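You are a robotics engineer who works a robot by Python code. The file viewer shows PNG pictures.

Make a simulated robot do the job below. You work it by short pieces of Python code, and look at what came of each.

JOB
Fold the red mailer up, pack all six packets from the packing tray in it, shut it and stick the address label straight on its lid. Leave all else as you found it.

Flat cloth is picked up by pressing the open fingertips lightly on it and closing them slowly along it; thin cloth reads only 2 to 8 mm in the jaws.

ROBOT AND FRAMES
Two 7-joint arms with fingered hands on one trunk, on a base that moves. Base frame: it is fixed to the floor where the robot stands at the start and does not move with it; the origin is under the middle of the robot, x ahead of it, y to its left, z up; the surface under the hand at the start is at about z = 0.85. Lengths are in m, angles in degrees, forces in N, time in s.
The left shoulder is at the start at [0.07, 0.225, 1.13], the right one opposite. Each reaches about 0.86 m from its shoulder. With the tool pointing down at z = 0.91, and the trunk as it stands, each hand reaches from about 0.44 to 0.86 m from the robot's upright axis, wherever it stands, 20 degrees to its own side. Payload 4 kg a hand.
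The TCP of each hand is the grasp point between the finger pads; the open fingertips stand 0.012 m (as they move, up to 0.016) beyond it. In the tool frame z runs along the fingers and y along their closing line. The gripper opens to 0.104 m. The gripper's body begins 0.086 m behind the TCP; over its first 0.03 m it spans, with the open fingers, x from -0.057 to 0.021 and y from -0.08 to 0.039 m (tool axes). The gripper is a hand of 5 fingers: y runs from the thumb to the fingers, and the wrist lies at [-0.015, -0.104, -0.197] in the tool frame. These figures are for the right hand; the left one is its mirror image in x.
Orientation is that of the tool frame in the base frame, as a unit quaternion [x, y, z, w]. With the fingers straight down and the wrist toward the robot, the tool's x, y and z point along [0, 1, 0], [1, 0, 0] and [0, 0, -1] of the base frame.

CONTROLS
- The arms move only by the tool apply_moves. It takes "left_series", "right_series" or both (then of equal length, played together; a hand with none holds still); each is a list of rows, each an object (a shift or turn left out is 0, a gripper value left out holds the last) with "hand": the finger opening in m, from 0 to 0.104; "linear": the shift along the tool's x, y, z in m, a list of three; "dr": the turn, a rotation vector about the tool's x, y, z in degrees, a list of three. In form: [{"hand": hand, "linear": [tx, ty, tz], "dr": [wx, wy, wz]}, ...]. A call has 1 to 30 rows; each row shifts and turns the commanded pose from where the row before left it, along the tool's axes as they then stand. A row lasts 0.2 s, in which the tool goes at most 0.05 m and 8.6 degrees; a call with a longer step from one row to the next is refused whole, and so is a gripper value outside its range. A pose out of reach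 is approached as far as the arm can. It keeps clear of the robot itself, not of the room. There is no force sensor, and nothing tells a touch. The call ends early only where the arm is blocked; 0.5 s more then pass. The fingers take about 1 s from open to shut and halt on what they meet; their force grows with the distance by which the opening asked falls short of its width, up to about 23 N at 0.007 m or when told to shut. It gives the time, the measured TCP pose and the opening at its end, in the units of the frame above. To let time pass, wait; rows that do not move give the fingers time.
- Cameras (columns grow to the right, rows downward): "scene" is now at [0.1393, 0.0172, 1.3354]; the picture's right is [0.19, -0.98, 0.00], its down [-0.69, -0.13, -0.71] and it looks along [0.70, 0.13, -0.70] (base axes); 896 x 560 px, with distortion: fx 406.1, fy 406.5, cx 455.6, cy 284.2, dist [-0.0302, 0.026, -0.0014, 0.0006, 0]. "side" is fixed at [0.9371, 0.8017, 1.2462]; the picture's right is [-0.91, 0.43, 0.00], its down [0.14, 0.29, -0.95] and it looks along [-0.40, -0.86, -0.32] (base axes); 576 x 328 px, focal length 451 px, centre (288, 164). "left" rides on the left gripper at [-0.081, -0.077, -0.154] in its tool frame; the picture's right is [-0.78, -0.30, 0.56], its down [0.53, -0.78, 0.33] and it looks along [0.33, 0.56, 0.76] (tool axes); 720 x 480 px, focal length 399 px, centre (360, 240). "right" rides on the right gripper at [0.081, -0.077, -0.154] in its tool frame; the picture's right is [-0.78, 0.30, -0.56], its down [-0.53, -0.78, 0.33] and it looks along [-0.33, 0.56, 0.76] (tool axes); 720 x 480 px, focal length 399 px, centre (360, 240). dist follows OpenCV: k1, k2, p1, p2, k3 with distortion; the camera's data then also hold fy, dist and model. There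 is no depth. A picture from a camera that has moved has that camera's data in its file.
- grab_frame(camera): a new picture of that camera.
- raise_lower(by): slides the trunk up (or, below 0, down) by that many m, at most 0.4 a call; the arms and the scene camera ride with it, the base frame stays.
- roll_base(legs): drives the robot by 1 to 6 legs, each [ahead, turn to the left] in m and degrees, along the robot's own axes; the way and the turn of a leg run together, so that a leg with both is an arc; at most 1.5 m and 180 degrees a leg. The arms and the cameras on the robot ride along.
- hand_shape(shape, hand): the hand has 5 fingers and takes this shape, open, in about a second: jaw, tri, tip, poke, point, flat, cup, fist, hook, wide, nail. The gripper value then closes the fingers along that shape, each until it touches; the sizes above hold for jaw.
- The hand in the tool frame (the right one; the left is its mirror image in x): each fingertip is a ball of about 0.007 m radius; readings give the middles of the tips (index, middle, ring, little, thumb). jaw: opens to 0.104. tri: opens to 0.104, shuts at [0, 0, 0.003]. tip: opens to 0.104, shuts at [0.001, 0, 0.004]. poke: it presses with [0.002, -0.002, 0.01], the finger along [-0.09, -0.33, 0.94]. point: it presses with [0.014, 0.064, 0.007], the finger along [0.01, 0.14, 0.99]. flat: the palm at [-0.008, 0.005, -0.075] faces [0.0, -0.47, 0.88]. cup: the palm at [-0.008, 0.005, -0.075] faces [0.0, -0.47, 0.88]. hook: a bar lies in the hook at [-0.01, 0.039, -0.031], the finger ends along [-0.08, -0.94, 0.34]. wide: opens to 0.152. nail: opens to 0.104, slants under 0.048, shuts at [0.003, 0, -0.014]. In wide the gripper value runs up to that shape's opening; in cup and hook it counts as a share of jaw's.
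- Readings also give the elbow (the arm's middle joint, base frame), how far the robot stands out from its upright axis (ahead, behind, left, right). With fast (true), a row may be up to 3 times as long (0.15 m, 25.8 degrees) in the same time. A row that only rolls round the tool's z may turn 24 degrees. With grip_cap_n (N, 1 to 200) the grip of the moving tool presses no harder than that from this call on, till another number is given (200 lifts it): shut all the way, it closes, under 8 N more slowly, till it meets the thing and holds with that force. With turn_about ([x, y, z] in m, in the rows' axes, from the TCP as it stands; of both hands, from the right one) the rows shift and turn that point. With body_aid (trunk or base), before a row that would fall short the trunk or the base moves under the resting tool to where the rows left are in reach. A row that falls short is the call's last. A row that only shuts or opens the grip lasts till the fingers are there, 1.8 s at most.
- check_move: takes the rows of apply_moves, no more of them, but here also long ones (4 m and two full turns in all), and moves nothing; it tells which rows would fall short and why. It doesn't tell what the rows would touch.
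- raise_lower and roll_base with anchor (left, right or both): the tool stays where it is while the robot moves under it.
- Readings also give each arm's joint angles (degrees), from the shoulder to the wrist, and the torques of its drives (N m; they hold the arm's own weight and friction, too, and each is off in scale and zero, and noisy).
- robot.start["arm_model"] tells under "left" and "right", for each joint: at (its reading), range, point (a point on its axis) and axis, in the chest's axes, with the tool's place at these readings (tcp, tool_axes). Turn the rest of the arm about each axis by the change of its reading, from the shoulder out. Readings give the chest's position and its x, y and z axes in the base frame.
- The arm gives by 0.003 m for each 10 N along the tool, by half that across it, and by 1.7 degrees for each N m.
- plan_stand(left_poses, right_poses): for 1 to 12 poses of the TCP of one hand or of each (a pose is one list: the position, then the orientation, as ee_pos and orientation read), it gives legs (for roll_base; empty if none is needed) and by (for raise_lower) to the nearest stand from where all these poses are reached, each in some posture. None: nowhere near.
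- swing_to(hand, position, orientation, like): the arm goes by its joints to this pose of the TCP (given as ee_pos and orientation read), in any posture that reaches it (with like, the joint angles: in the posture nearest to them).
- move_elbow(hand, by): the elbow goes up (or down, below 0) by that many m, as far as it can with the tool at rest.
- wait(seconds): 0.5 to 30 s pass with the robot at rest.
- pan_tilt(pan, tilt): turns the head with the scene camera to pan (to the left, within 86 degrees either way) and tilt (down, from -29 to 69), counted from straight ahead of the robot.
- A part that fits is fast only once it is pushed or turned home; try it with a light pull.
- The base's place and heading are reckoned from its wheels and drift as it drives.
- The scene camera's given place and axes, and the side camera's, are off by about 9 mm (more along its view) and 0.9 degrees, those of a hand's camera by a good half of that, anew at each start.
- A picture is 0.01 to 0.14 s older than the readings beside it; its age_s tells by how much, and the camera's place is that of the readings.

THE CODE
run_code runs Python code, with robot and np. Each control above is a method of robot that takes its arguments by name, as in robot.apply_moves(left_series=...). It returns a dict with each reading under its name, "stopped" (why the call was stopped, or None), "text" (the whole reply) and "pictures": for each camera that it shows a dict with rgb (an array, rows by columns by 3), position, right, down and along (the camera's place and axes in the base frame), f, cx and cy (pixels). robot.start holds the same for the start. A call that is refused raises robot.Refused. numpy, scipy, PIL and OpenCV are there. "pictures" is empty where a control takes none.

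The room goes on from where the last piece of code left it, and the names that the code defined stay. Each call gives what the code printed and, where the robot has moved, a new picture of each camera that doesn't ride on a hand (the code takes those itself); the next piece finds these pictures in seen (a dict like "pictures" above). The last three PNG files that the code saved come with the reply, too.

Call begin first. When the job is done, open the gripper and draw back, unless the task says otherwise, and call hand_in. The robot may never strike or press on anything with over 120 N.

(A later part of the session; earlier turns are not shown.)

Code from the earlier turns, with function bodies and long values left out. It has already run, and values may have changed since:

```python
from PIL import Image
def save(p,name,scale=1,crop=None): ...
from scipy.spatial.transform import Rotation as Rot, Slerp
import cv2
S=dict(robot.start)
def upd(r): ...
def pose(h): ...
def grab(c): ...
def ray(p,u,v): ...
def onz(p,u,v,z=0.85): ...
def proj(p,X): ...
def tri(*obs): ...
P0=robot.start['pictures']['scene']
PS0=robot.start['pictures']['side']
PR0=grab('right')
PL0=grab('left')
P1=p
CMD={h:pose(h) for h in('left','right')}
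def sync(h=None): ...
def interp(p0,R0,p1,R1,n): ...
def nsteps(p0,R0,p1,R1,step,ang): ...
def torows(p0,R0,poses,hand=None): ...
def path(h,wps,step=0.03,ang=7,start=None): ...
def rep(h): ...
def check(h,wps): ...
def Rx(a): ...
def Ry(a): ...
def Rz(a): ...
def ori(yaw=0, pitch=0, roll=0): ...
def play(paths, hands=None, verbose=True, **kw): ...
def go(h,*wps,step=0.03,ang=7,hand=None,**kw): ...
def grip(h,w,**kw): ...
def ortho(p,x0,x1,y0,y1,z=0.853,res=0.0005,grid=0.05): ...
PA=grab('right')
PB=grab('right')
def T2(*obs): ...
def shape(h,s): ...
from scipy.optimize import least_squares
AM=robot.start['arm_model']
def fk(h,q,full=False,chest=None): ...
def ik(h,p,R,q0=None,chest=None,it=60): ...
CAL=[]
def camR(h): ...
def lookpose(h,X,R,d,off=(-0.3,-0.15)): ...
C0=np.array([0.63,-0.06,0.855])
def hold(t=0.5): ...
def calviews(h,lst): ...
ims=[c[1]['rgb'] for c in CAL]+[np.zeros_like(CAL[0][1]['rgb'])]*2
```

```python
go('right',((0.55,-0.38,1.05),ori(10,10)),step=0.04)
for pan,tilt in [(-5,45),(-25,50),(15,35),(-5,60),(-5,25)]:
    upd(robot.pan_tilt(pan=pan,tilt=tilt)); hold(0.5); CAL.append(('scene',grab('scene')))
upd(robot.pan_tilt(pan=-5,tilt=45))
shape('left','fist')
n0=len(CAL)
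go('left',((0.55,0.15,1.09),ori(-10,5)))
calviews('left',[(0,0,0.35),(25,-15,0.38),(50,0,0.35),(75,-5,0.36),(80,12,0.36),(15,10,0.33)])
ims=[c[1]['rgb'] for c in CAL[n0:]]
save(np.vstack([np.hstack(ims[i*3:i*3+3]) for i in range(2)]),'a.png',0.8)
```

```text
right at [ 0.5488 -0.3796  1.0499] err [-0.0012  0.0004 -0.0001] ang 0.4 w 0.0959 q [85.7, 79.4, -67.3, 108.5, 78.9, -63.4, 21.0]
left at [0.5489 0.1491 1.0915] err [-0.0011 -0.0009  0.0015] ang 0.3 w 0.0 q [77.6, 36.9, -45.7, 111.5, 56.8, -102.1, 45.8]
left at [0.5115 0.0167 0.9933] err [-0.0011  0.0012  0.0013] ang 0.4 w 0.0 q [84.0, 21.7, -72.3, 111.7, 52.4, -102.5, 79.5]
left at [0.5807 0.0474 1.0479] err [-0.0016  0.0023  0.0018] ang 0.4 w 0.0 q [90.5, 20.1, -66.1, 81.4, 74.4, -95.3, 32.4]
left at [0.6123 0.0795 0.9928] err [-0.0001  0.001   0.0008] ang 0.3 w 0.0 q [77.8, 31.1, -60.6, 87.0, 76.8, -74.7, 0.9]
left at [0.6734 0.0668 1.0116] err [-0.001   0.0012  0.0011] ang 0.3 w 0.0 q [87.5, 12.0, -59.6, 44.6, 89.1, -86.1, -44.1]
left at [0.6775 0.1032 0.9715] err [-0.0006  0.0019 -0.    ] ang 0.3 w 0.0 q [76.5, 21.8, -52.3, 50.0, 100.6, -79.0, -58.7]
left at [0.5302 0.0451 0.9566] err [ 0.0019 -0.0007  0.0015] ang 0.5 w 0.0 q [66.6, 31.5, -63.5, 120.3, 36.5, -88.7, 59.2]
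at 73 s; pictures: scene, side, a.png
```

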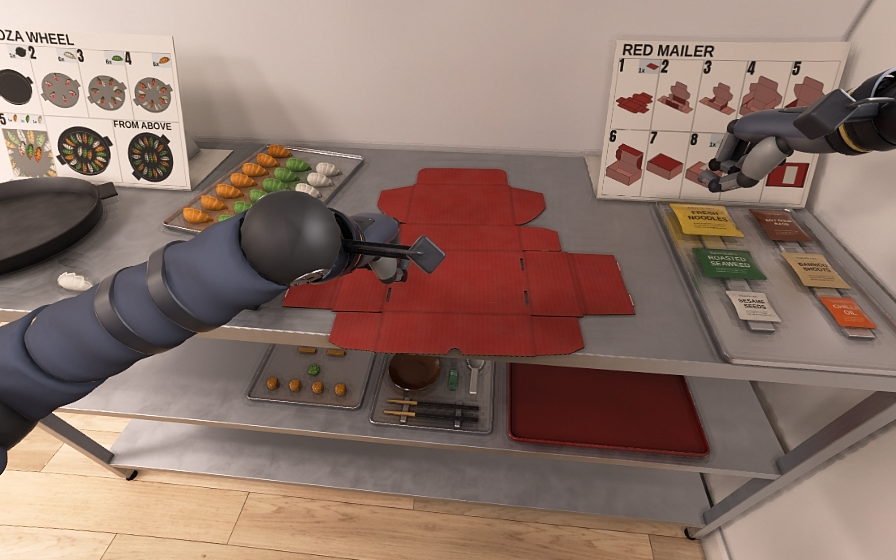

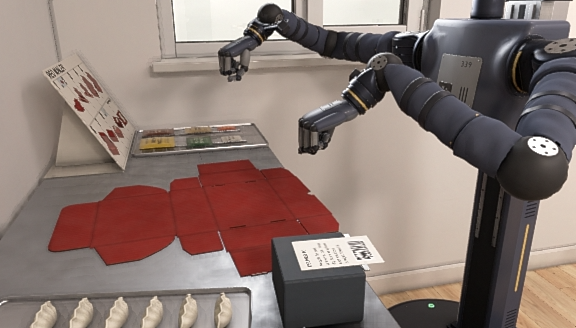

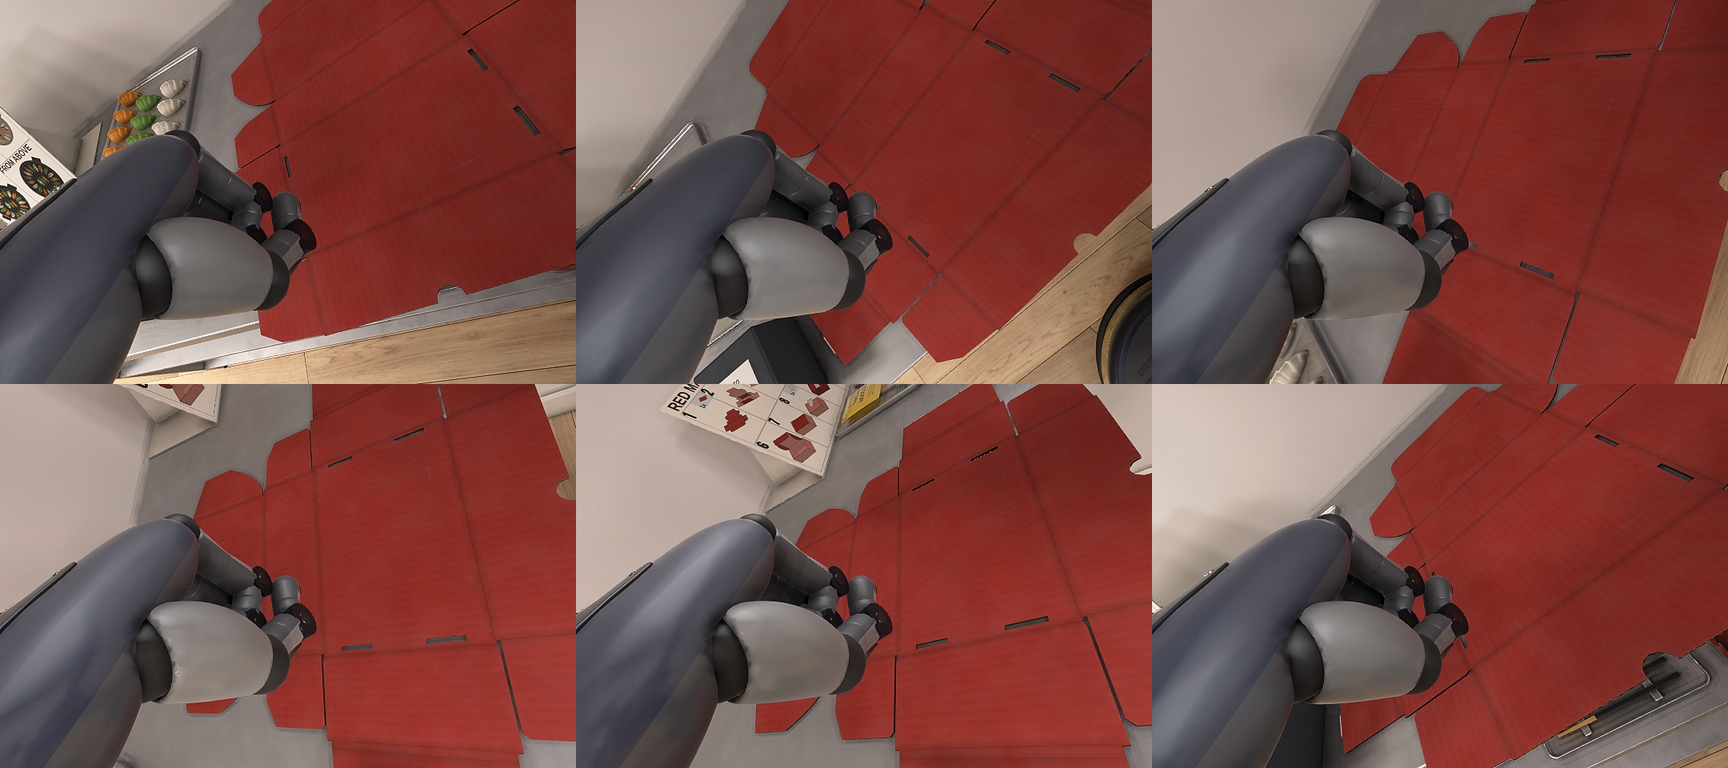

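```python
CAL+= [('right',PA),('right',PB),('right',PR0),('left',PL0),('scene',P0),('scene',P1)]
SL0=np.array([[0.686,0.049,0.856],[0.606,0.059,0.856],[0.659,-0.175,0.856],[0.579,-0.165,0.856]])
def redness(im):
    f=im.astype(float); return f[...,0]-0.5*(f[...,1]+f[...,2])
def findslot(p,X):
    w=0.03;res=0.0003
    uv=proj(p,X)[0]
    H,W=p['rgb'].shape[:2]
    if not(10<uv[0]<W-10 and 10<uv[1]<H-10): return None
    im=ortho(p,X[0]-w,X[0]+w,X[1]-0.02,X[1]+0.02,z=X[2],res=res,grid=0)
    r=redness(im);m=(r<0.62*np.median(r)).astype(np.uint8)
    n,lab,st,cen=cv2.connectedComponentsWithStats(m)
    best=None
    for i in range(1,n):
        x,y,ww,hh,a=st[i]
        if x==0 or y==0 or x+ww>=m.shape[1] or y+hh>=m.shape[0]: continue
        if 0.028<hh*res<0.039 and ww*res<0.013 and a*res*res>6e-5: best=i
    if best is None: return None
    Y=np.array([X[0]+w-cen[best][1]*res,X[1]+0.02-cen[best][0]*res,X[2]])
    return proj(p,Y)[0]
OBS=[]
for i,(c,p) in enumerate(CAL):
    got=[]
    for j,X in enumerate(SL0):
        uv=findslot(p,X)
        if uv is not None: OBS.append((i,j,uv));got.append(j)
    print(i,c,got,end='; ')
def fixcam(p,d):
    M=np.stack([p['right'],p['down'],p['along']],1)
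    M=Rot.from_matrix(M).as_matrix()
    q=dict(p);q['position']=np.array(p['position'])+M@d[:3]
    M=M@Rot.from_rotvec(d[3:]).as_matrix();q['right'],q['down'],q['along']=M.T
    return q
names=['right','left','scene']
def res(x):
    D={n:x[6*k:6*k+6] for k,n in enumerate(names)};X=x[18:].reshape(-1,3);o=[]
    cams=[fixcam(p,D[c]) for c,p in CAL]
    for i,j,uv in OBS: o+=list((proj(cams[i],X[j])[0]-uv)/1.2)
    for n in names:
        s=1 if n=='scene' else 0.6
        o+=list(D[n][:3]/(0.007*s))+list(D[n][3:]/(0.012*s))
    return np.array(o)
x0=np.r_[np.zeros(18),SL0.ravel()]
sol=least_squares(res,x0,loss='soft_l1',x_scale=0.01)
print();print(np.std(res(x0)[:-18]),np.std(sol.fun[:-18]))
DC={n:sol.x[6*k:6*k+6] for k,n in enumerate(names)};SL=sol.x[18:].reshape(-1,3)
print(DC);print(SL)
cov=np.linalg.inv(sol.jac.T@sol.jac);print(np.sqrt(np.diag(cov)))
```

```text
0 right [0, 1, 2, 3]; 1 right [0, 1, 2, 3]; 2 right [0, 1, 2, 3]; 3 right [0, 1, 2, 3]; 4 right [0, 1]; 5 right [0, 1, 3]; 6 right [0, 1, 2]; 7 scene [0, 1, 2, 3]; 8 scene [0, 1, 2, 3]; 9 scene [0, 1, 2, 3]; 10 scene [0, 1, 2, 3]; 11 scene [0, 1, 2, 3]; 12 left [0, 2, 3]; 13 left [1, 2, 3]; 14 left [1, 2, 3]; 15 left [0, 1, 2, 3]; 16 left [0, 1, 2, 3]; 17 left [2, 3]; 18 right [2]; 19 right [0, 2, 3]; 20 right [0, 2, 3]; 21 left [0, 1]; 22 scene [0, 1, 2, 3]; 23 scene [0, 1, 2, 3]; 
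3.060925009141733 0.5993378304888809
{'right': array([-0.0036, -0.0008,  0.0042, -0.0019, -0.0037, -0.0032]), 'left': array([ 0.0003, -0.0018,  0.0105,  0.0098,  0.0051, -0.0074]), 'scene': array([-0.0008,  0.0044,  0.0047,  0.0063,  0.0035,  0.0056])}
[[ 0.6878  0.0495  0.8514]
 [ 0.6076  0.0598  0.8515]
 [ 0.6589 -0.1727  0.8528]
 [ 0.5784 -0.1625  0.8528]]
[0.0016 0.0015 0.0012 0.0037 0.0038 0.0025 0.0017 0.002  0.0017 0.0053 0.0046 0.0033 0.0032 0.0038 0.0012 0.0053 0.0045 0.0016 0.0007 0.0005 0.0014
 0.0006 0.0005 0.0014 0.0005 0.0004 0.0014 0.0004 0.0005 0.0014]
at 73 s; pictures: none, as the robot has not moved
```

```python
DC['side']=np.zeros(6)
def grab(c):
    p=robot.grab_frame(camera=c)['pictures'][c]; return fixcam(p,DC[c])
CALF=[(c,fixcam(p,DC[c])) for c,p in CAL]
BOX={'c':np.r_[SL.mean(0)[:2],0.85],'yaw':-7.4}
def W(u,v=None,w=None):
    X=np.array(u,float) if v is None else np.array([u,v,w],float)
    return BOX['c']+X@Rz(BOX['yaw']).T
def B(X): return (np.array(X)-BOX['c'])@Rz(BOX['yaw'])
def orthoB(p,x0,x1,y0,y1,z=0.003,res=0.0005,grid=0.02):
    xs=np.arange(x1,x0,-res); ys=np.arange(y1,y0,-res)
    X,Y=np.meshgrid(xs,ys,indexing='ij')
    uv=proj(p,W(np.stack([X.ravel(),Y.ravel(),np.full(X.size,z)],1))).reshape(X.shape+(2,)).astype(np.float32)
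    im=cv2.remap(np.ascontiguousarray(p['rgb']),uv[...,0],uv[...,1],cv2.INTER_CUBIC)
    if grid:
        for gx in np.arange(np.ceil(x0/grid)*grid,x1,grid):
            for gy in np.arange(np.ceil(y0/grid)*grid,y1,grid):
                cv2.drawMarker(im,(int(round((y1-gy)/res)),int(round((x1-gx)/res))),(0,255,255),cv2.MARKER_CROSS,5,1)
            cv2.putText(im,'%d'%round(gx*1000),(0,int((x1-gx)/res)+4),0,0.4,(255,255,0),1)
        for gy in np.arange(np.ceil(y0/grid)*grid,y1,grid):
            cv2.putText(im,'%d'%round(gy*1000),(int((y1-gy)/res)-12,12),0,0.4,(255,255,0),1)
    return im
print(BOX)
save(orthoB(CALF[7][1],-0.2,0.44,-0.36,0.4),'a.png')
save(orthoB(CALF[20][1],-0.17,0.39,-0.3,0.2,res=0.0004),'b.png')
save(orthoB(CALF[18][1],-0.1,0.3,-0.3,-0.05,res=0.0003),'c.png')
```

```text
{'c': array([ 0.6332, -0.0565,  0.85  ]), 'yaw': -7.4}
at 73 s; pictures: a.png, b.png, c.png
```

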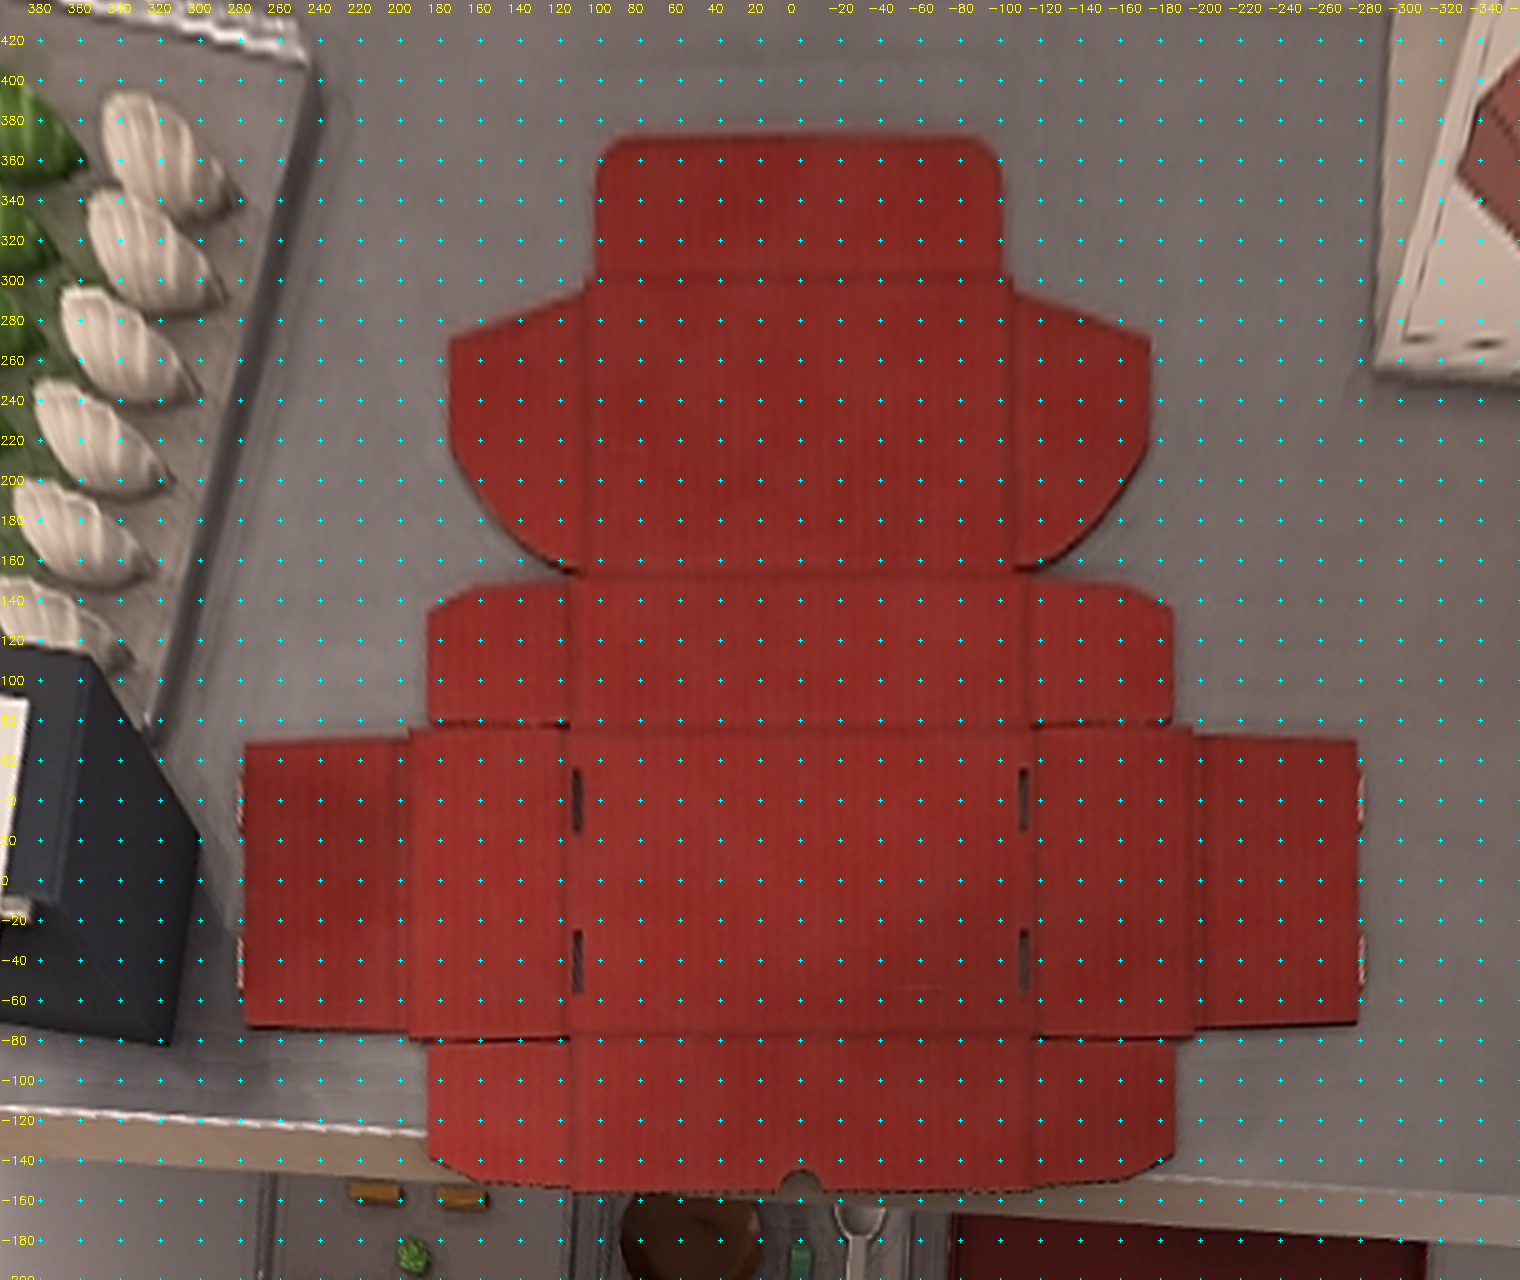

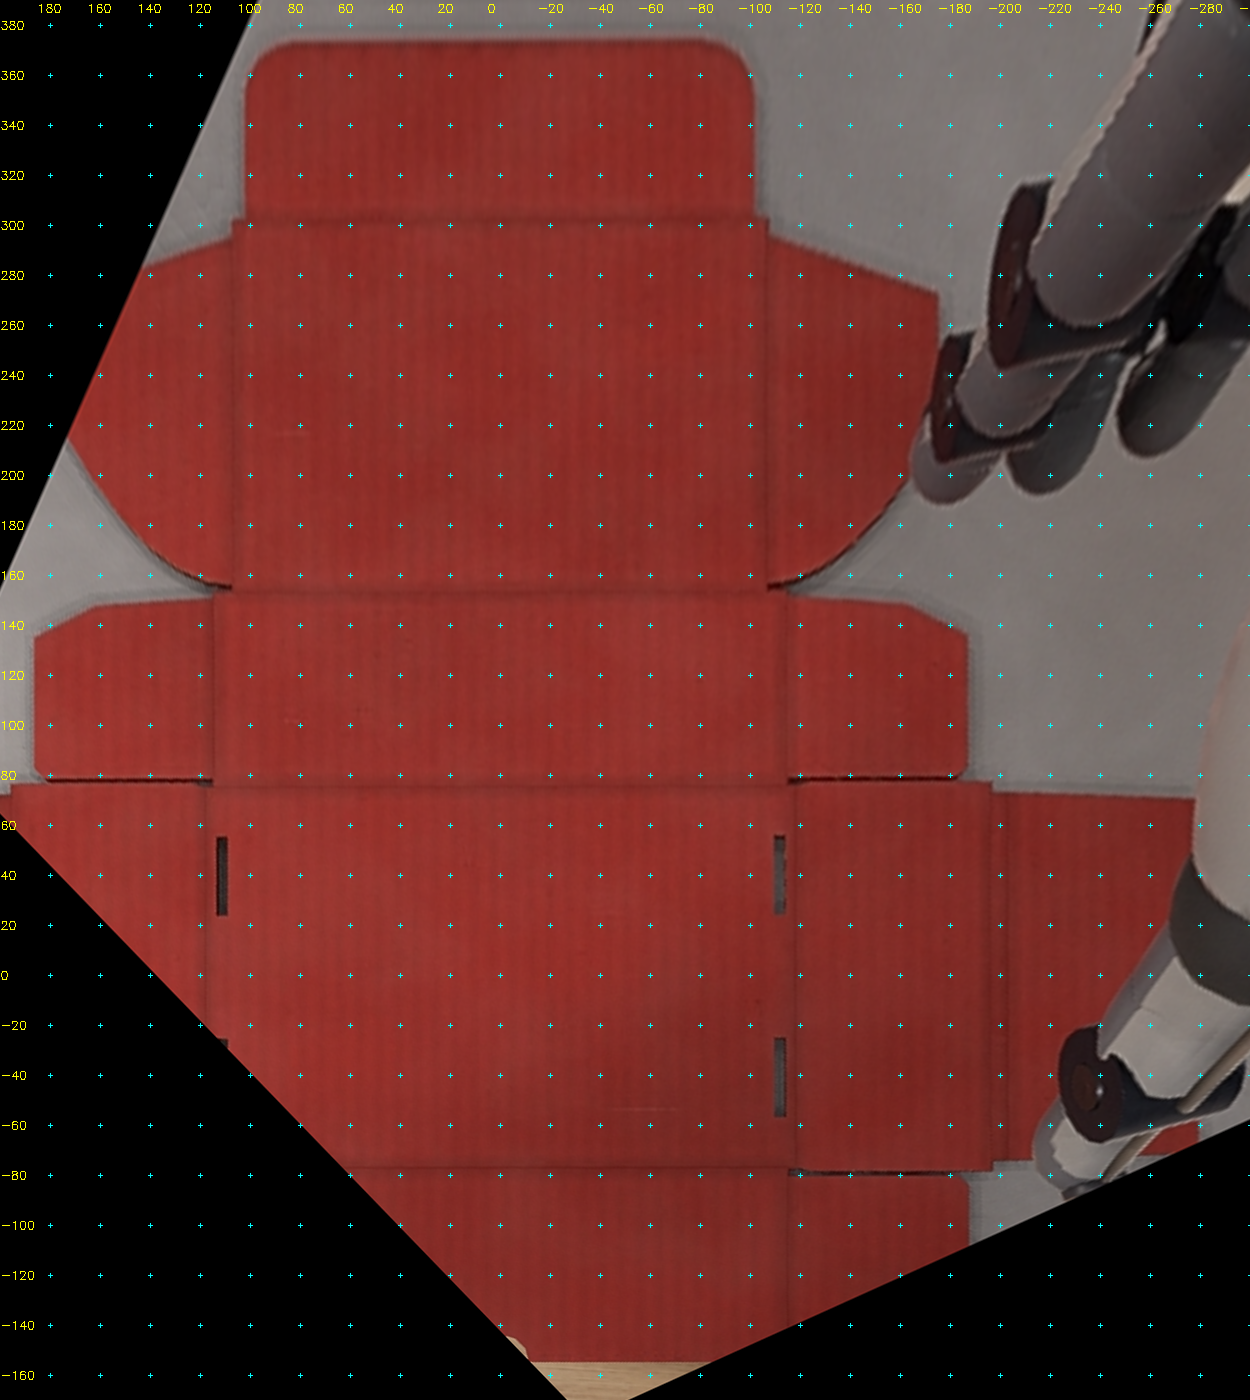

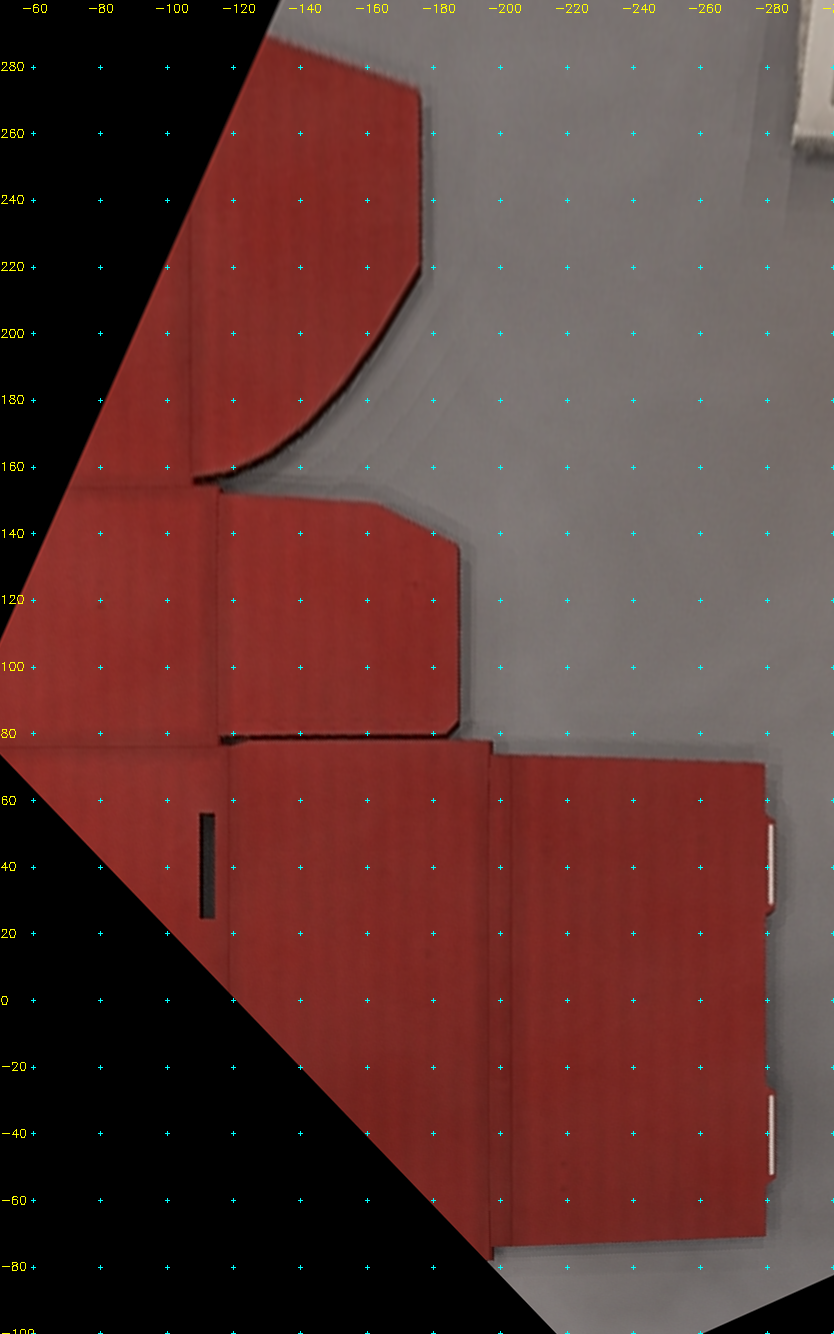

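```python
ANG=dict(F=0,Bk=0,FL=0,FR=0,BL=0,BR=0,L=0,R=0,L2=0,R2=0,L3=0,R3=0,lid=0,tuck=0,WL=0,WR=0)
def hingeT(p,ax,a):
    R=Rot.from_rotvec(np.radians(a)*np.array(ax,float)).as_matrix();T=np.eye(4);T[:3,:3]=R;p=np.array(p,float);T[:3,3]=p-R@p;return T
def panelT(A):
    z=1.5;T={'base':np.eye(4)}
    T['F']=hingeT((-76.5,0,z),(0,1,0),A['F']);T['Bk']=hingeT((76.5,0,z),(0,-1,0),A['Bk'])
    T['lid']=T['Bk']@hingeT((154,0,z),(0,-1,0),A['lid']);T['tuck']=T['lid']@hingeT((303,0,z),(0,-1,0),A['tuck'])
    for s,n in((1,'L'),(-1,'R')):
        T['F'+n]=T['F']@hingeT((0,115*s,z),(s,0,0),A['F'+n]);T['B'+n]=T['Bk']@hingeT((0,115*s,z),(s,0,0),A['B'+n])
        T['W'+n]=T['lid']@hingeT((0,107*s,z),(s,0,0),A['W'+n])
        T[n]=hingeT((0,118*s,z),(s,0,0),A[n]);T[n+'2']=T[n]@hingeT((0,196.5*s,z),(s,0,0),A[n+'2']);T[n+'3']=T[n+'2']@hingeT((0,203.5*s,z),(s,0,0),A[n+'3'])
    return T
POLY={'base':[(-76.5,-118),(76.5,-118),(76.5,118),(-76.5,118)],'F':[(-76.5,-115),(-76.5,115),(-154.5,115),(-154.5,-115)],'Bk':[(76.5,-115),(76.5,115),(154,115),(154,-115)],
 'lid':[(154,-107),(154,107),(303,107),(303,-107)],'tuck':[(303,-102),(303,102),(356,102),(369,96),(374,84),(374,-84),(369,-96),(356,-102)]}
for s,n in((1,'L'),(-1,'R')):
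    ear=[(79.5,115),(79.5,183),(83,187),(136,187),(148,163),(152,115)]
    POLY['B'+n]=[(a,b*s) for a,b in ear];POLY['F'+n]=[(-a,b*s) for a,b in ear]
    POLY['W'+n]=[(a,b*s) for a,b in[(157,107),(160,123),(171,140),(192,158),(220,175.5),(273,175.5),(295,107)]]
    POLY[n]=[(a,b*s) for a,b in[(-78,118),(78,118),(78,196.5),(-78,196.5)]]
    POLY[n+'2']=[(a,b*s) for a,b in[(-74,196.5),(74,196.5),(74,203.5),(-74,203.5)]]
    POLY[n+'3']=[(a,b*s) for a,b in[(-74,203.5),(74,203.5),(71,279.5),(-71,279.5)]]
def ppt(name,u,v,w=1.5,A=None,**kw):
    A=dict(A or ANG);A.update(kw)
    return W((panelT(A)[name]@np.array([u,v,w,1]))[:3]/1000)
def overlay(p,A=None,scale=2,crop=None,col=(0,255,255),only=None,pts=(),**kw):
    A=dict(A or ANG);A.update(kw);T=panelT(A)
    im=np.array(Image.fromarray(p['rgb']).resize((int(p['rgb'].shape[1]*scale),int(p['rgb'].shape[0]*scale)),Image.LANCZOS))
    for n,pl in POLY.items():
        if only is not None and n not in only: continue
        X=W((np.array([[a,b,1.5,1] for a,b in pl])@T[n].T)[:,:3]/1000)
        if ((X-p['position'])@p['along']).min()<0.02: continue
        uv=(proj(p,X)+0.5)*scale-0.5
        cv2.polylines(im,[np.round(uv*8).astype(np.int32)],True,col,1,cv2.LINE_AA,3)
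    for X in pts:
        uv=(proj(p,X)[0]+0.5)*scale-0.5; cv2.circle(im,(int(uv[0]),int(uv[1])),3,(255,255,0),-1)
    if crop: im=im[int(crop[1]*scale):int(crop[3]*scale),int(crop[0]*scale):int(crop[2]*scale)]
    return im
def tipl(h,i=0): return np.array(S[h+'_fingertips'][i])
def tipw(h,i=0): p,R=pose(h); return p+R@tipl(h,i)
def bo(yaw=0,pitch=0,roll=0): return ori(yaw+BOX['yaw'],pitch,roll)
TIP={'poke':np.array([0.0019,0.0046,0.004]),'point':np.array([0.0148,0.0657,-0.0011])}
def tp(h,X,R,t=None):
    if t is None: t=TIP[S[h+'_shape']]*([1,1,1] if h=='right' else [-1,1,1])
    elif isinstance(t,str): t=TIP[t]*([1,1,1] if h=='right' else [-1,1,1])
    return (np.array(X)-R@np.array(t),R)
def ikseq(h,poses,q=None):
    q=q if q is not None else S[h+'_joint angles']
    for p,R in poses:
        q,e,pts=ik(h,p,R,q);print(p.round(3),'e %.4f'%e,q.round(0),'elbow',pts[3].round(2),'wrist',pts[5].round(2))
    return q
ikseq('left',[tp('left',W(0.04,0.06,0.01),bo(-60,10),'poke')])
seq=[tp('right',ppt('F',-76.5-r,25,-7,F=th),bo(25,pit),'point') for th,r,pit in[(-8,72,70),(0,72,70),(30,64,60),(60,62,45),(90,62,35),(120,62,25)]]
ikseq('right',seq)
# side camera fit
save(overlay(PS0,scale=3),'a.png')
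```

```text
[0.68  0.003 0.863] e 0.0003 [ 70.  16. -66.  55.  93. -55. -41.] elbow [0.38 0.3  1.03] wrist [0.64 0.14 1.04]
[ 0.475 -0.033  0.771] e 0.0002 [ 25.  33. -87.  98. -90. -69. 122.] elbow [ 0.19 -0.39  0.87] wrist [ 0.27 -0.11  0.74]
[ 0.473 -0.033  0.781] e 0.0002 [ 25.  34. -87. 100. -90. -69. 120.] elbow [ 0.19 -0.39  0.87] wrist [ 0.27 -0.11  0.75]
[ 0.475 -0.038  0.819] e 0.0000 [ 27.  39. -82. 115. -71. -62. 104.] elbow [ 0.19 -0.41  0.89] wrist [ 0.27 -0.12  0.83]
[ 0.483 -0.045  0.854] e 0.0000 [ 34.  41. -77. 128. -38. -63.  82.] elbow [ 0.22 -0.43  0.92] wrist [ 0.28 -0.12  0.92]
[ 0.506 -0.051  0.875] e 0.0000 [ 44.  41. -74. 129. -13. -67.  73.] elbow [ 0.25 -0.43  0.95] wrist [ 0.32 -0.13  0.98]
[ 0.532 -0.057  0.881] e 0.0000 [ 52.  40. -71. 124.   8. -69.  66.] elbow [ 0.28 -0.42  0.97] wrist [ 0.37 -0.13  1.02]
at 73 s; pictures: a.png
```

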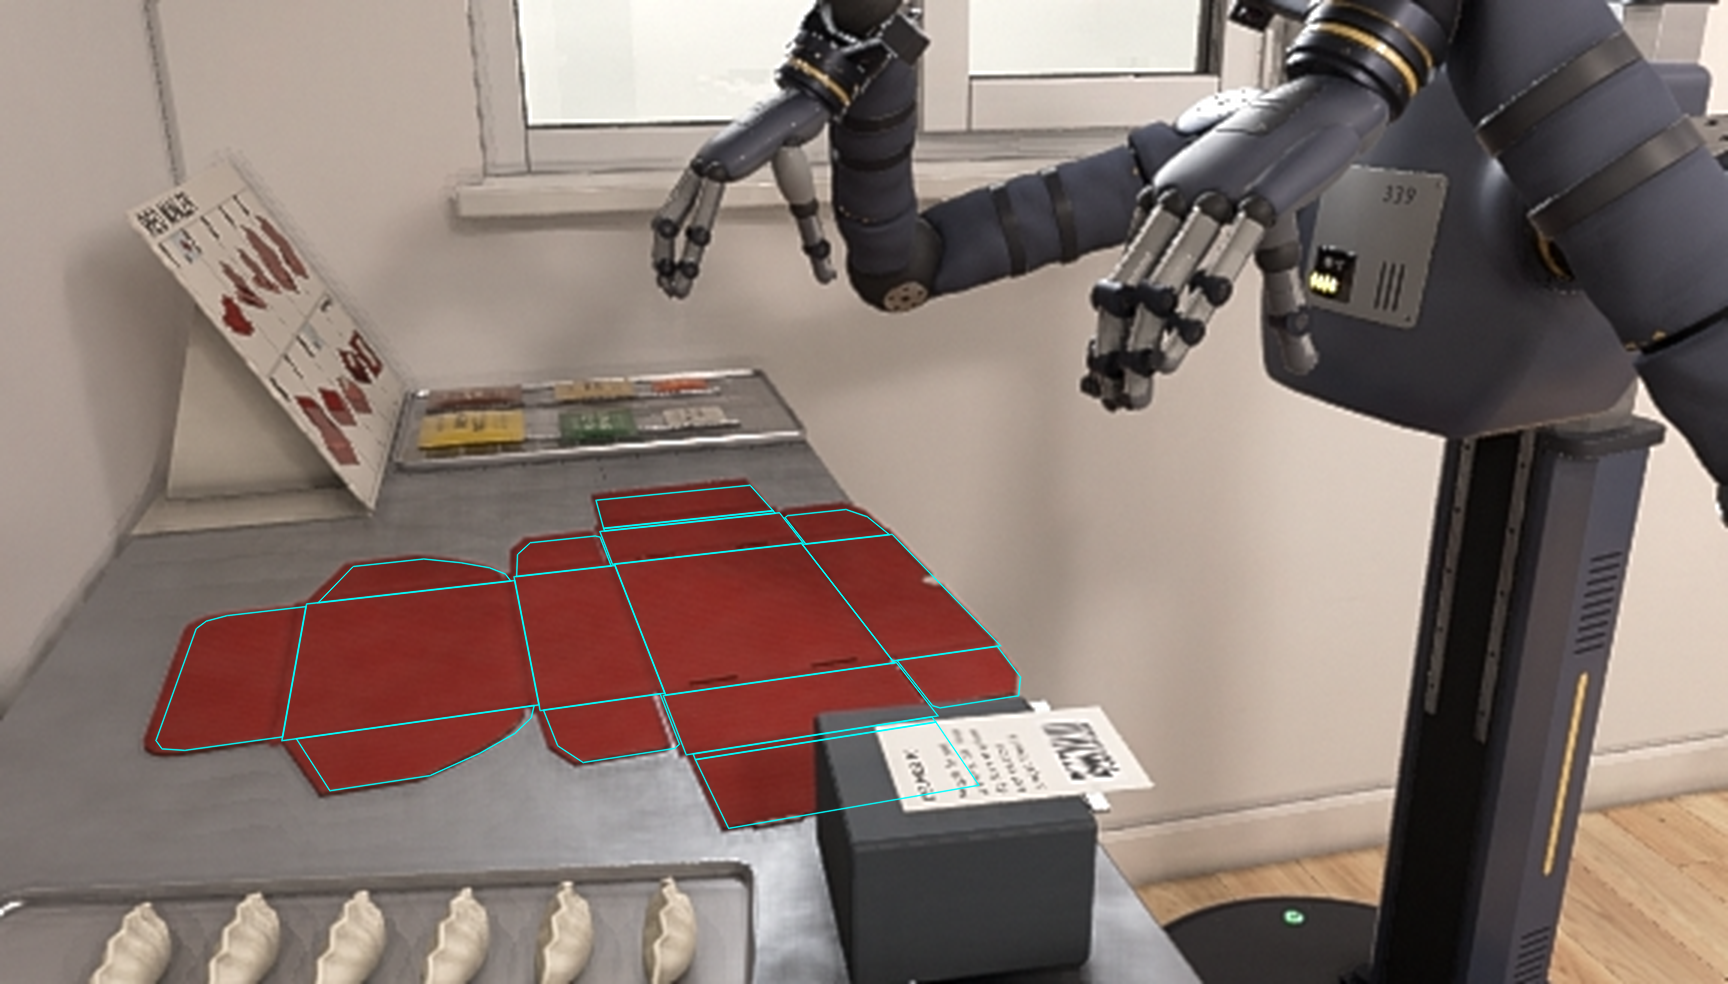

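```python
sp=[((71,-279.5),(591,493)),((-71,-279.5),(745,479)),((71,279.5),(723,829)),((273,175.5),(321,794)),((220,175.5),(426,779)),((136,187),(581,766)),((40,112),(713,680)),((-40,112),(835,662)),((-146,0),(925,580)),((273,-175.5),(349,564))]
Xs=np.array([W(a/1000,b/1000,0.003) for (a,b),_ in sp]);us=np.array([u for _,u in sp])/3-0.333
f=lambda d: np.r_[((proj(fixcam(PS0,d),Xs)-us)/0.6).ravel(),d[:3]/0.008,d[3:]/0.012]
s=least_squares(f,np.zeros(6),x_scale=0.01);DC['side']=s.x;print(s.x,np.std(s.fun[:-6]))
shape('left','poke');print(S['left_fingertips'],S['left_gripper_width'])
RL=bo(-65,10)
go('left',tp('left',W(0.04,0.06,0.06),RL))
go('left',tp('left',W(0.04,0.06,0.016),RL),step=0.015)
for w in [0.013,0.011,0.009,0.008,0.007]:
    go('left',tp('left',W(0.04,0.06,w),RL),verbose=False)
    print(w,B(tipw('left')),(pose('left')[0]-CMD['left'][0]),tipl('left'),S['left_joint torques'])
```

```text
[ 0.0035 -0.0104  0.0032 -0.0127  0.0001  0.0074] 0.8522246294032931
[[-0.0032, 0.0014, 0.0027], [0.0092, -0.0037, -0.0438], [0.0253, -0.0072, -0.0513], [0.0391, -0.0084, -0.0567], [-0.0114, -0.0004, -0.0373]] 0.0
left at [0.6798 0.0042 0.9126] err [-0.001   0.0008 -0.0005] ang 0.1 w 0.0 q [72.7, 13.9, -58.8, 53.5, 91.8, -64.6, -44.7]
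left at [0.68  0.003 0.87 ] err [-0.0008 -0.0004  0.0009] ang 0.1 w 0.0 q [69.1, 12.7, -58.5, 50.8, 91.1, -62.0, -48.7]
0.013 [0.0354 0.0642 0.0128] [-0.0014  0.0005 -0.0003] [-0.0031 -0.0002  0.003 ] [20.62, 0.1, 5.73, 3.43, 0.72, 0.51, -0.19]
0.011 [0.0368 0.0649 0.0115] [0.0001 0.001  0.0004] [-0.0031 -0.0002  0.003 ] [20.69, 0.12, 5.44, 3.8, 0.61, 0.56, -0.17]
0.009 [0.0368 0.0642 0.0104] [0.     0.0003 0.0013] [-0.0031 -0.0002  0.003 ] [20.35, 0.05, 5.51, 3.25, 0.65, 0.49, -0.17]
0.008 [0.0376 0.0655 0.0101] [-0.0002  0.0001  0.0018] [-0.0016 -0.0011  0.0027] [20.07, 0.34, 4.71, 3.49, 0.43, 0.45, -0.16]
0.007 [0.0378 0.0639 0.0101] [-0.0002 -0.0001  0.0031] [-0.002   0.0002  0.0032] [19.52, 0.86, 4.32, 3.46, 0.46, 0.28, -0.12]
at 81 s; pictures: scene, side
```

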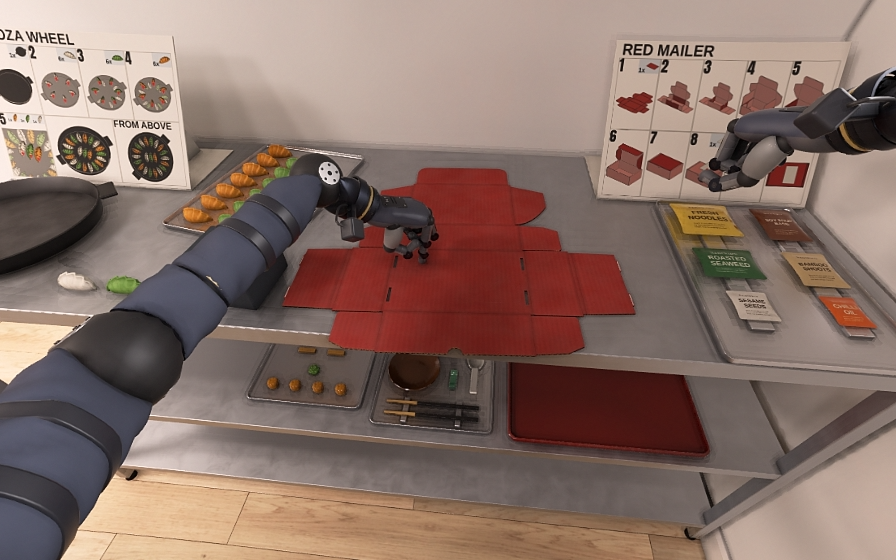

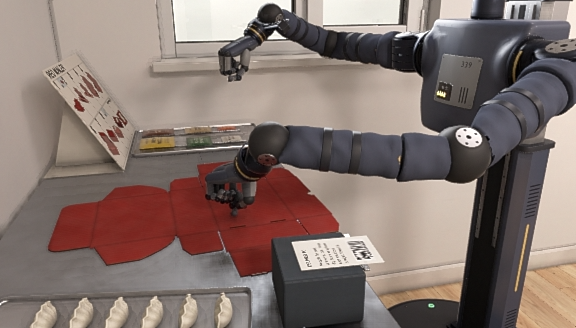

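```python
go('left',tp('left',W(0.04,0.06,0.006),RL)); print(B(tipw('left')),S['left_joint torques'])
shape('right','point');print(S['right_fingertips'])
RR=bo(25,60)
wps=[tp('right',W(-0.20,-0.12,0.13),bo(20,35)),tp('right',W(-0.19,0.025,0.02),RR),tp('right',W(-0.18,0.025,-0.014),RR)]
print(check('right',wps))
```

```text
left at [0.6805 0.0047 0.8621] err [-0.0003  0.0013  0.003 ] ang 0.3 w 0.0 q [68.4, 12.5, -58.2, 49.9, 91.1, -61.6, -49.9]
[0.0376 0.0652 0.009 ] [18.28, 0.83, 4.03, 2.88, 0.13, 0.25, -0.23]
[[0.014, 0.0631, 0.001], [-0.0091, -0.0089, -0.0519], [-0.0254, -0.0105, -0.0584], [-0.0369, -0.0115, -0.0607], [0.0187, 0.0316, -0.0258]]
right hand would fall short: row 1, 2, 3 (row 1: joint 4 at its end (1 is at the shoulder); short by 0.138 m and 12.0 degrees; another posture of the arm reaches the last pose; with body_aid the robot looks for a place from which the rows are in reach)
right fingertips at the last pose, as now bent (base frame): [[0.457, -0.007, 0.834], [0.387, -0.053, 0.798], [0.385, -0.071, 0.8], [0.387, -0.083, 0.8], [0.419, -0.014, 0.82]]
at 83 s; pictures: scene, side
```

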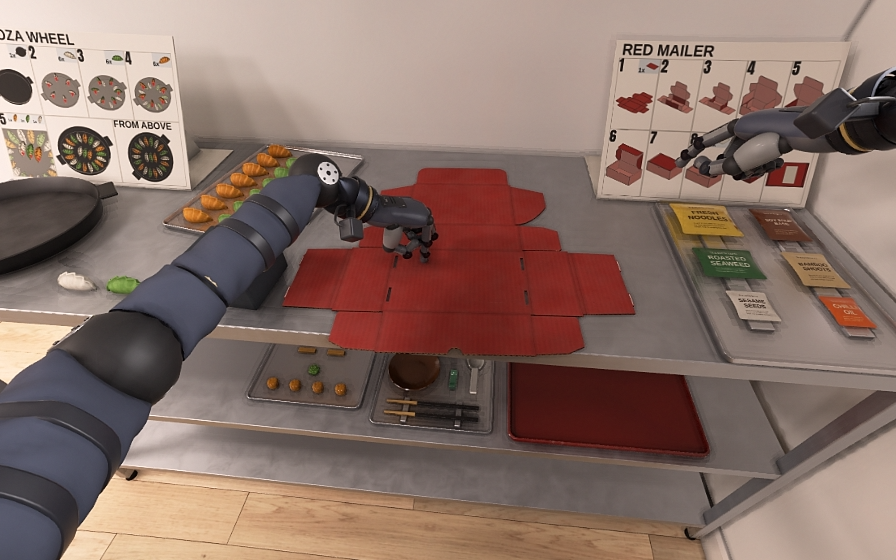

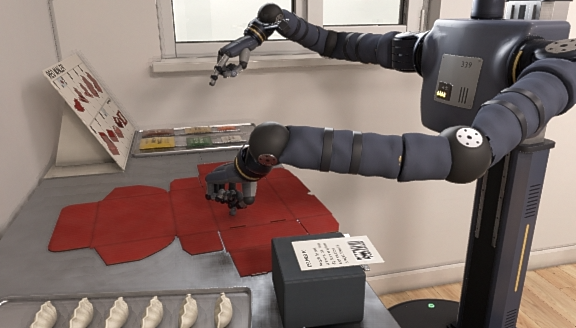

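```python
RR=bo(45,60)
wps=[tp('right',W(-0.06,-0.10,0.13),bo(40,25)),tp('right',W(-0.15,0.0,0.07),bo(45,50)),tp('right',W(-0.18,0.025,0.02),RR),tp('right',W(-0.175,0.025,-0.014),RR)]
arc=[tp('right',ppt('F',-76.5-r,40,-7,F=th),bo(45,pit)) for th,r,pit in[(-5,72,60),(0,72,60),(15,68,58),(30,64,55),(45,62,50),(60,62,45),(75,62,40),(90,62,35),(120,62,25)]]
print(check('right',wps+arc))
ikseq('right',wps+arc)
```

```text
every row is in reach
right fingertips at the last pose, as now bent (base frame): [[0.584, -0.009, 0.908], [0.53, -0.08, 0.925], [0.536, -0.096, 0.93], [0.542, -0.106, 0.931], [0.55, -0.029, 0.918]]
[ 0.519 -0.192  0.951] e 0.0001 [ 69.  74. -76. 127.  48. -33.  39.] elbow [ 0.17 -0.54  1.1 ] wrist [ 0.38 -0.3   1.09]
[ 0.461 -0.074  0.869] e 0.0000 [ 16.  55. -54. 129. -42. -24.  86.] elbow [ 0.14 -0.48  0.94] wrist [ 0.3  -0.22  0.92]
[ 0.442 -0.04   0.813] e 0.0002 [  -3.   39.  -45.  116. -107.  -17.  131.] elbow [ 0.07 -0.42  0.86] wrist [ 0.27 -0.19  0.82]
[ 0.447 -0.04   0.779] e 0.0001 [   2.   40.  -52.  109. -114.  -24.  140.] elbow [ 0.09 -0.42  0.87] wrist [ 0.28 -0.19  0.79]
[ 0.476 -0.029  0.779] e 0.0001 [   6.   36.  -52.  105. -113.  -21.  141.] elbow [ 0.11 -0.41  0.86] wrist [ 0.31 -0.18  0.79]
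[ 0.475 -0.029  0.786] e 0.0001 [   5.   36.  -50.  107. -112.  -20.  139.] elbow [ 0.11 -0.41  0.86] wrist [ 0.31 -0.18  0.79]
[ 0.477 -0.031  0.805] e 0.0001 [   1.   33.  -41.  111. -104.  -10.  129.] elbow [ 0.09 -0.39  0.85] wrist [ 0.31 -0.18  0.82]
[ 0.483 -0.033  0.822] e 0.0003 [  -9.   16.  -20.  115. -112.   15.  125.] elbow [ 0.04 -0.31  0.81] wrist [ 0.32 -0.18  0.85]
[ 0.489 -0.038  0.838] e 0.0000 [  -9.    7.  -13.  120. -128.   31.  136.] elbow [ 0.04 -0.26  0.8 ] wrist [ 0.33 -0.18  0.89]
[ 0.497 -0.042  0.854] e 0.0002 [  -6.    3.  -10.  123. -137.   43.  144.] elbow [ 0.06 -0.24  0.8 ] wrist [ 0.34 -0.18  0.92]
[ 0.508 -0.046  0.866] e 0.0001 [  -1.    1.   -9.  124. -144.   53.  150.] elbow [ 0.09 -0.23  0.8 ] wrist [ 0.35 -0.18  0.95]
[ 0.521 -0.05   0.875] e 0.0001 [   5.    0.   -8.  123. -148.   62.  155.] elbow [ 0.12 -0.22  0.8 ] wrist [ 0.37 -0.18  0.98]
[ 0.548 -0.058  0.881] e 0.0002 [  16.    0.   -9.  117. -152.   75.  160.] elbow [ 0.18 -0.22  0.82] wrist [ 0.42 -0.18  1.02]
at 83 s; pictures: scene, side
```

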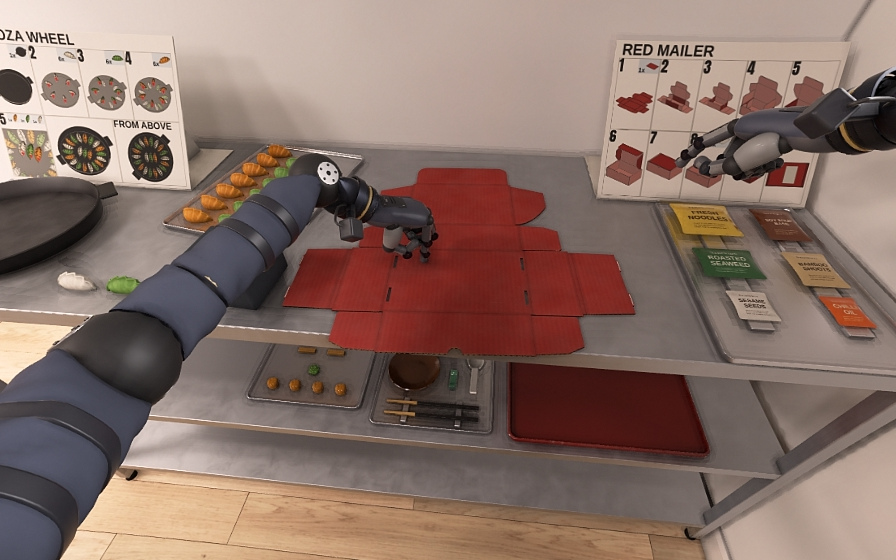

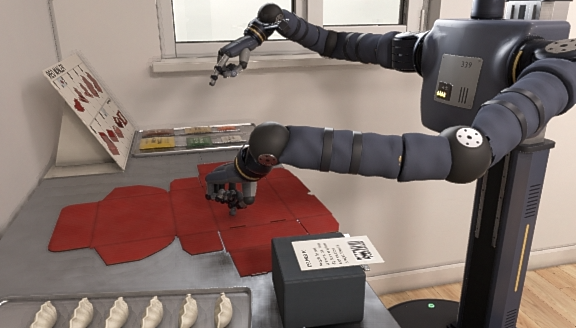

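```python
RR=bo(35,58)
wps=[tp('right',W(-0.06,-0.10,0.13),bo(40,25)),tp('right',W(-0.15,0.0,0.08),bo(40,50)),tp('right',W(-0.18,0.035,0.02),RR),tp('right',W(-0.172,0.045,-0.014),RR)]
t=check('right',wps);print(t)
if t.startswith('every'):
    go('right',*wps)
    p=grab('right');save(overlay(p),'a.png');print(B(tipw('right')),S['right_elbow'])
```

```text
every row is in reach
right fingertips at the last pose, as now bent (base frame): [[0.467, 0.012, 0.834], [0.406, -0.046, 0.801], [0.407, -0.064, 0.803], [0.411, -0.075, 0.803], [0.431, -0.001, 0.822]]
right at [ 0.4449 -0.0177  0.7779] err [-0.0003  0.0008 -0.0018] ang 0.3 w 0.0 q [7.9, 36.2, -64.4, 111.7, -85.8, -39.1, 108.9]
[-0.1717  0.0455 -0.0192] [0.1151, -0.4057, 0.8563]
at 87 s; pictures: scene, side, a.png
```

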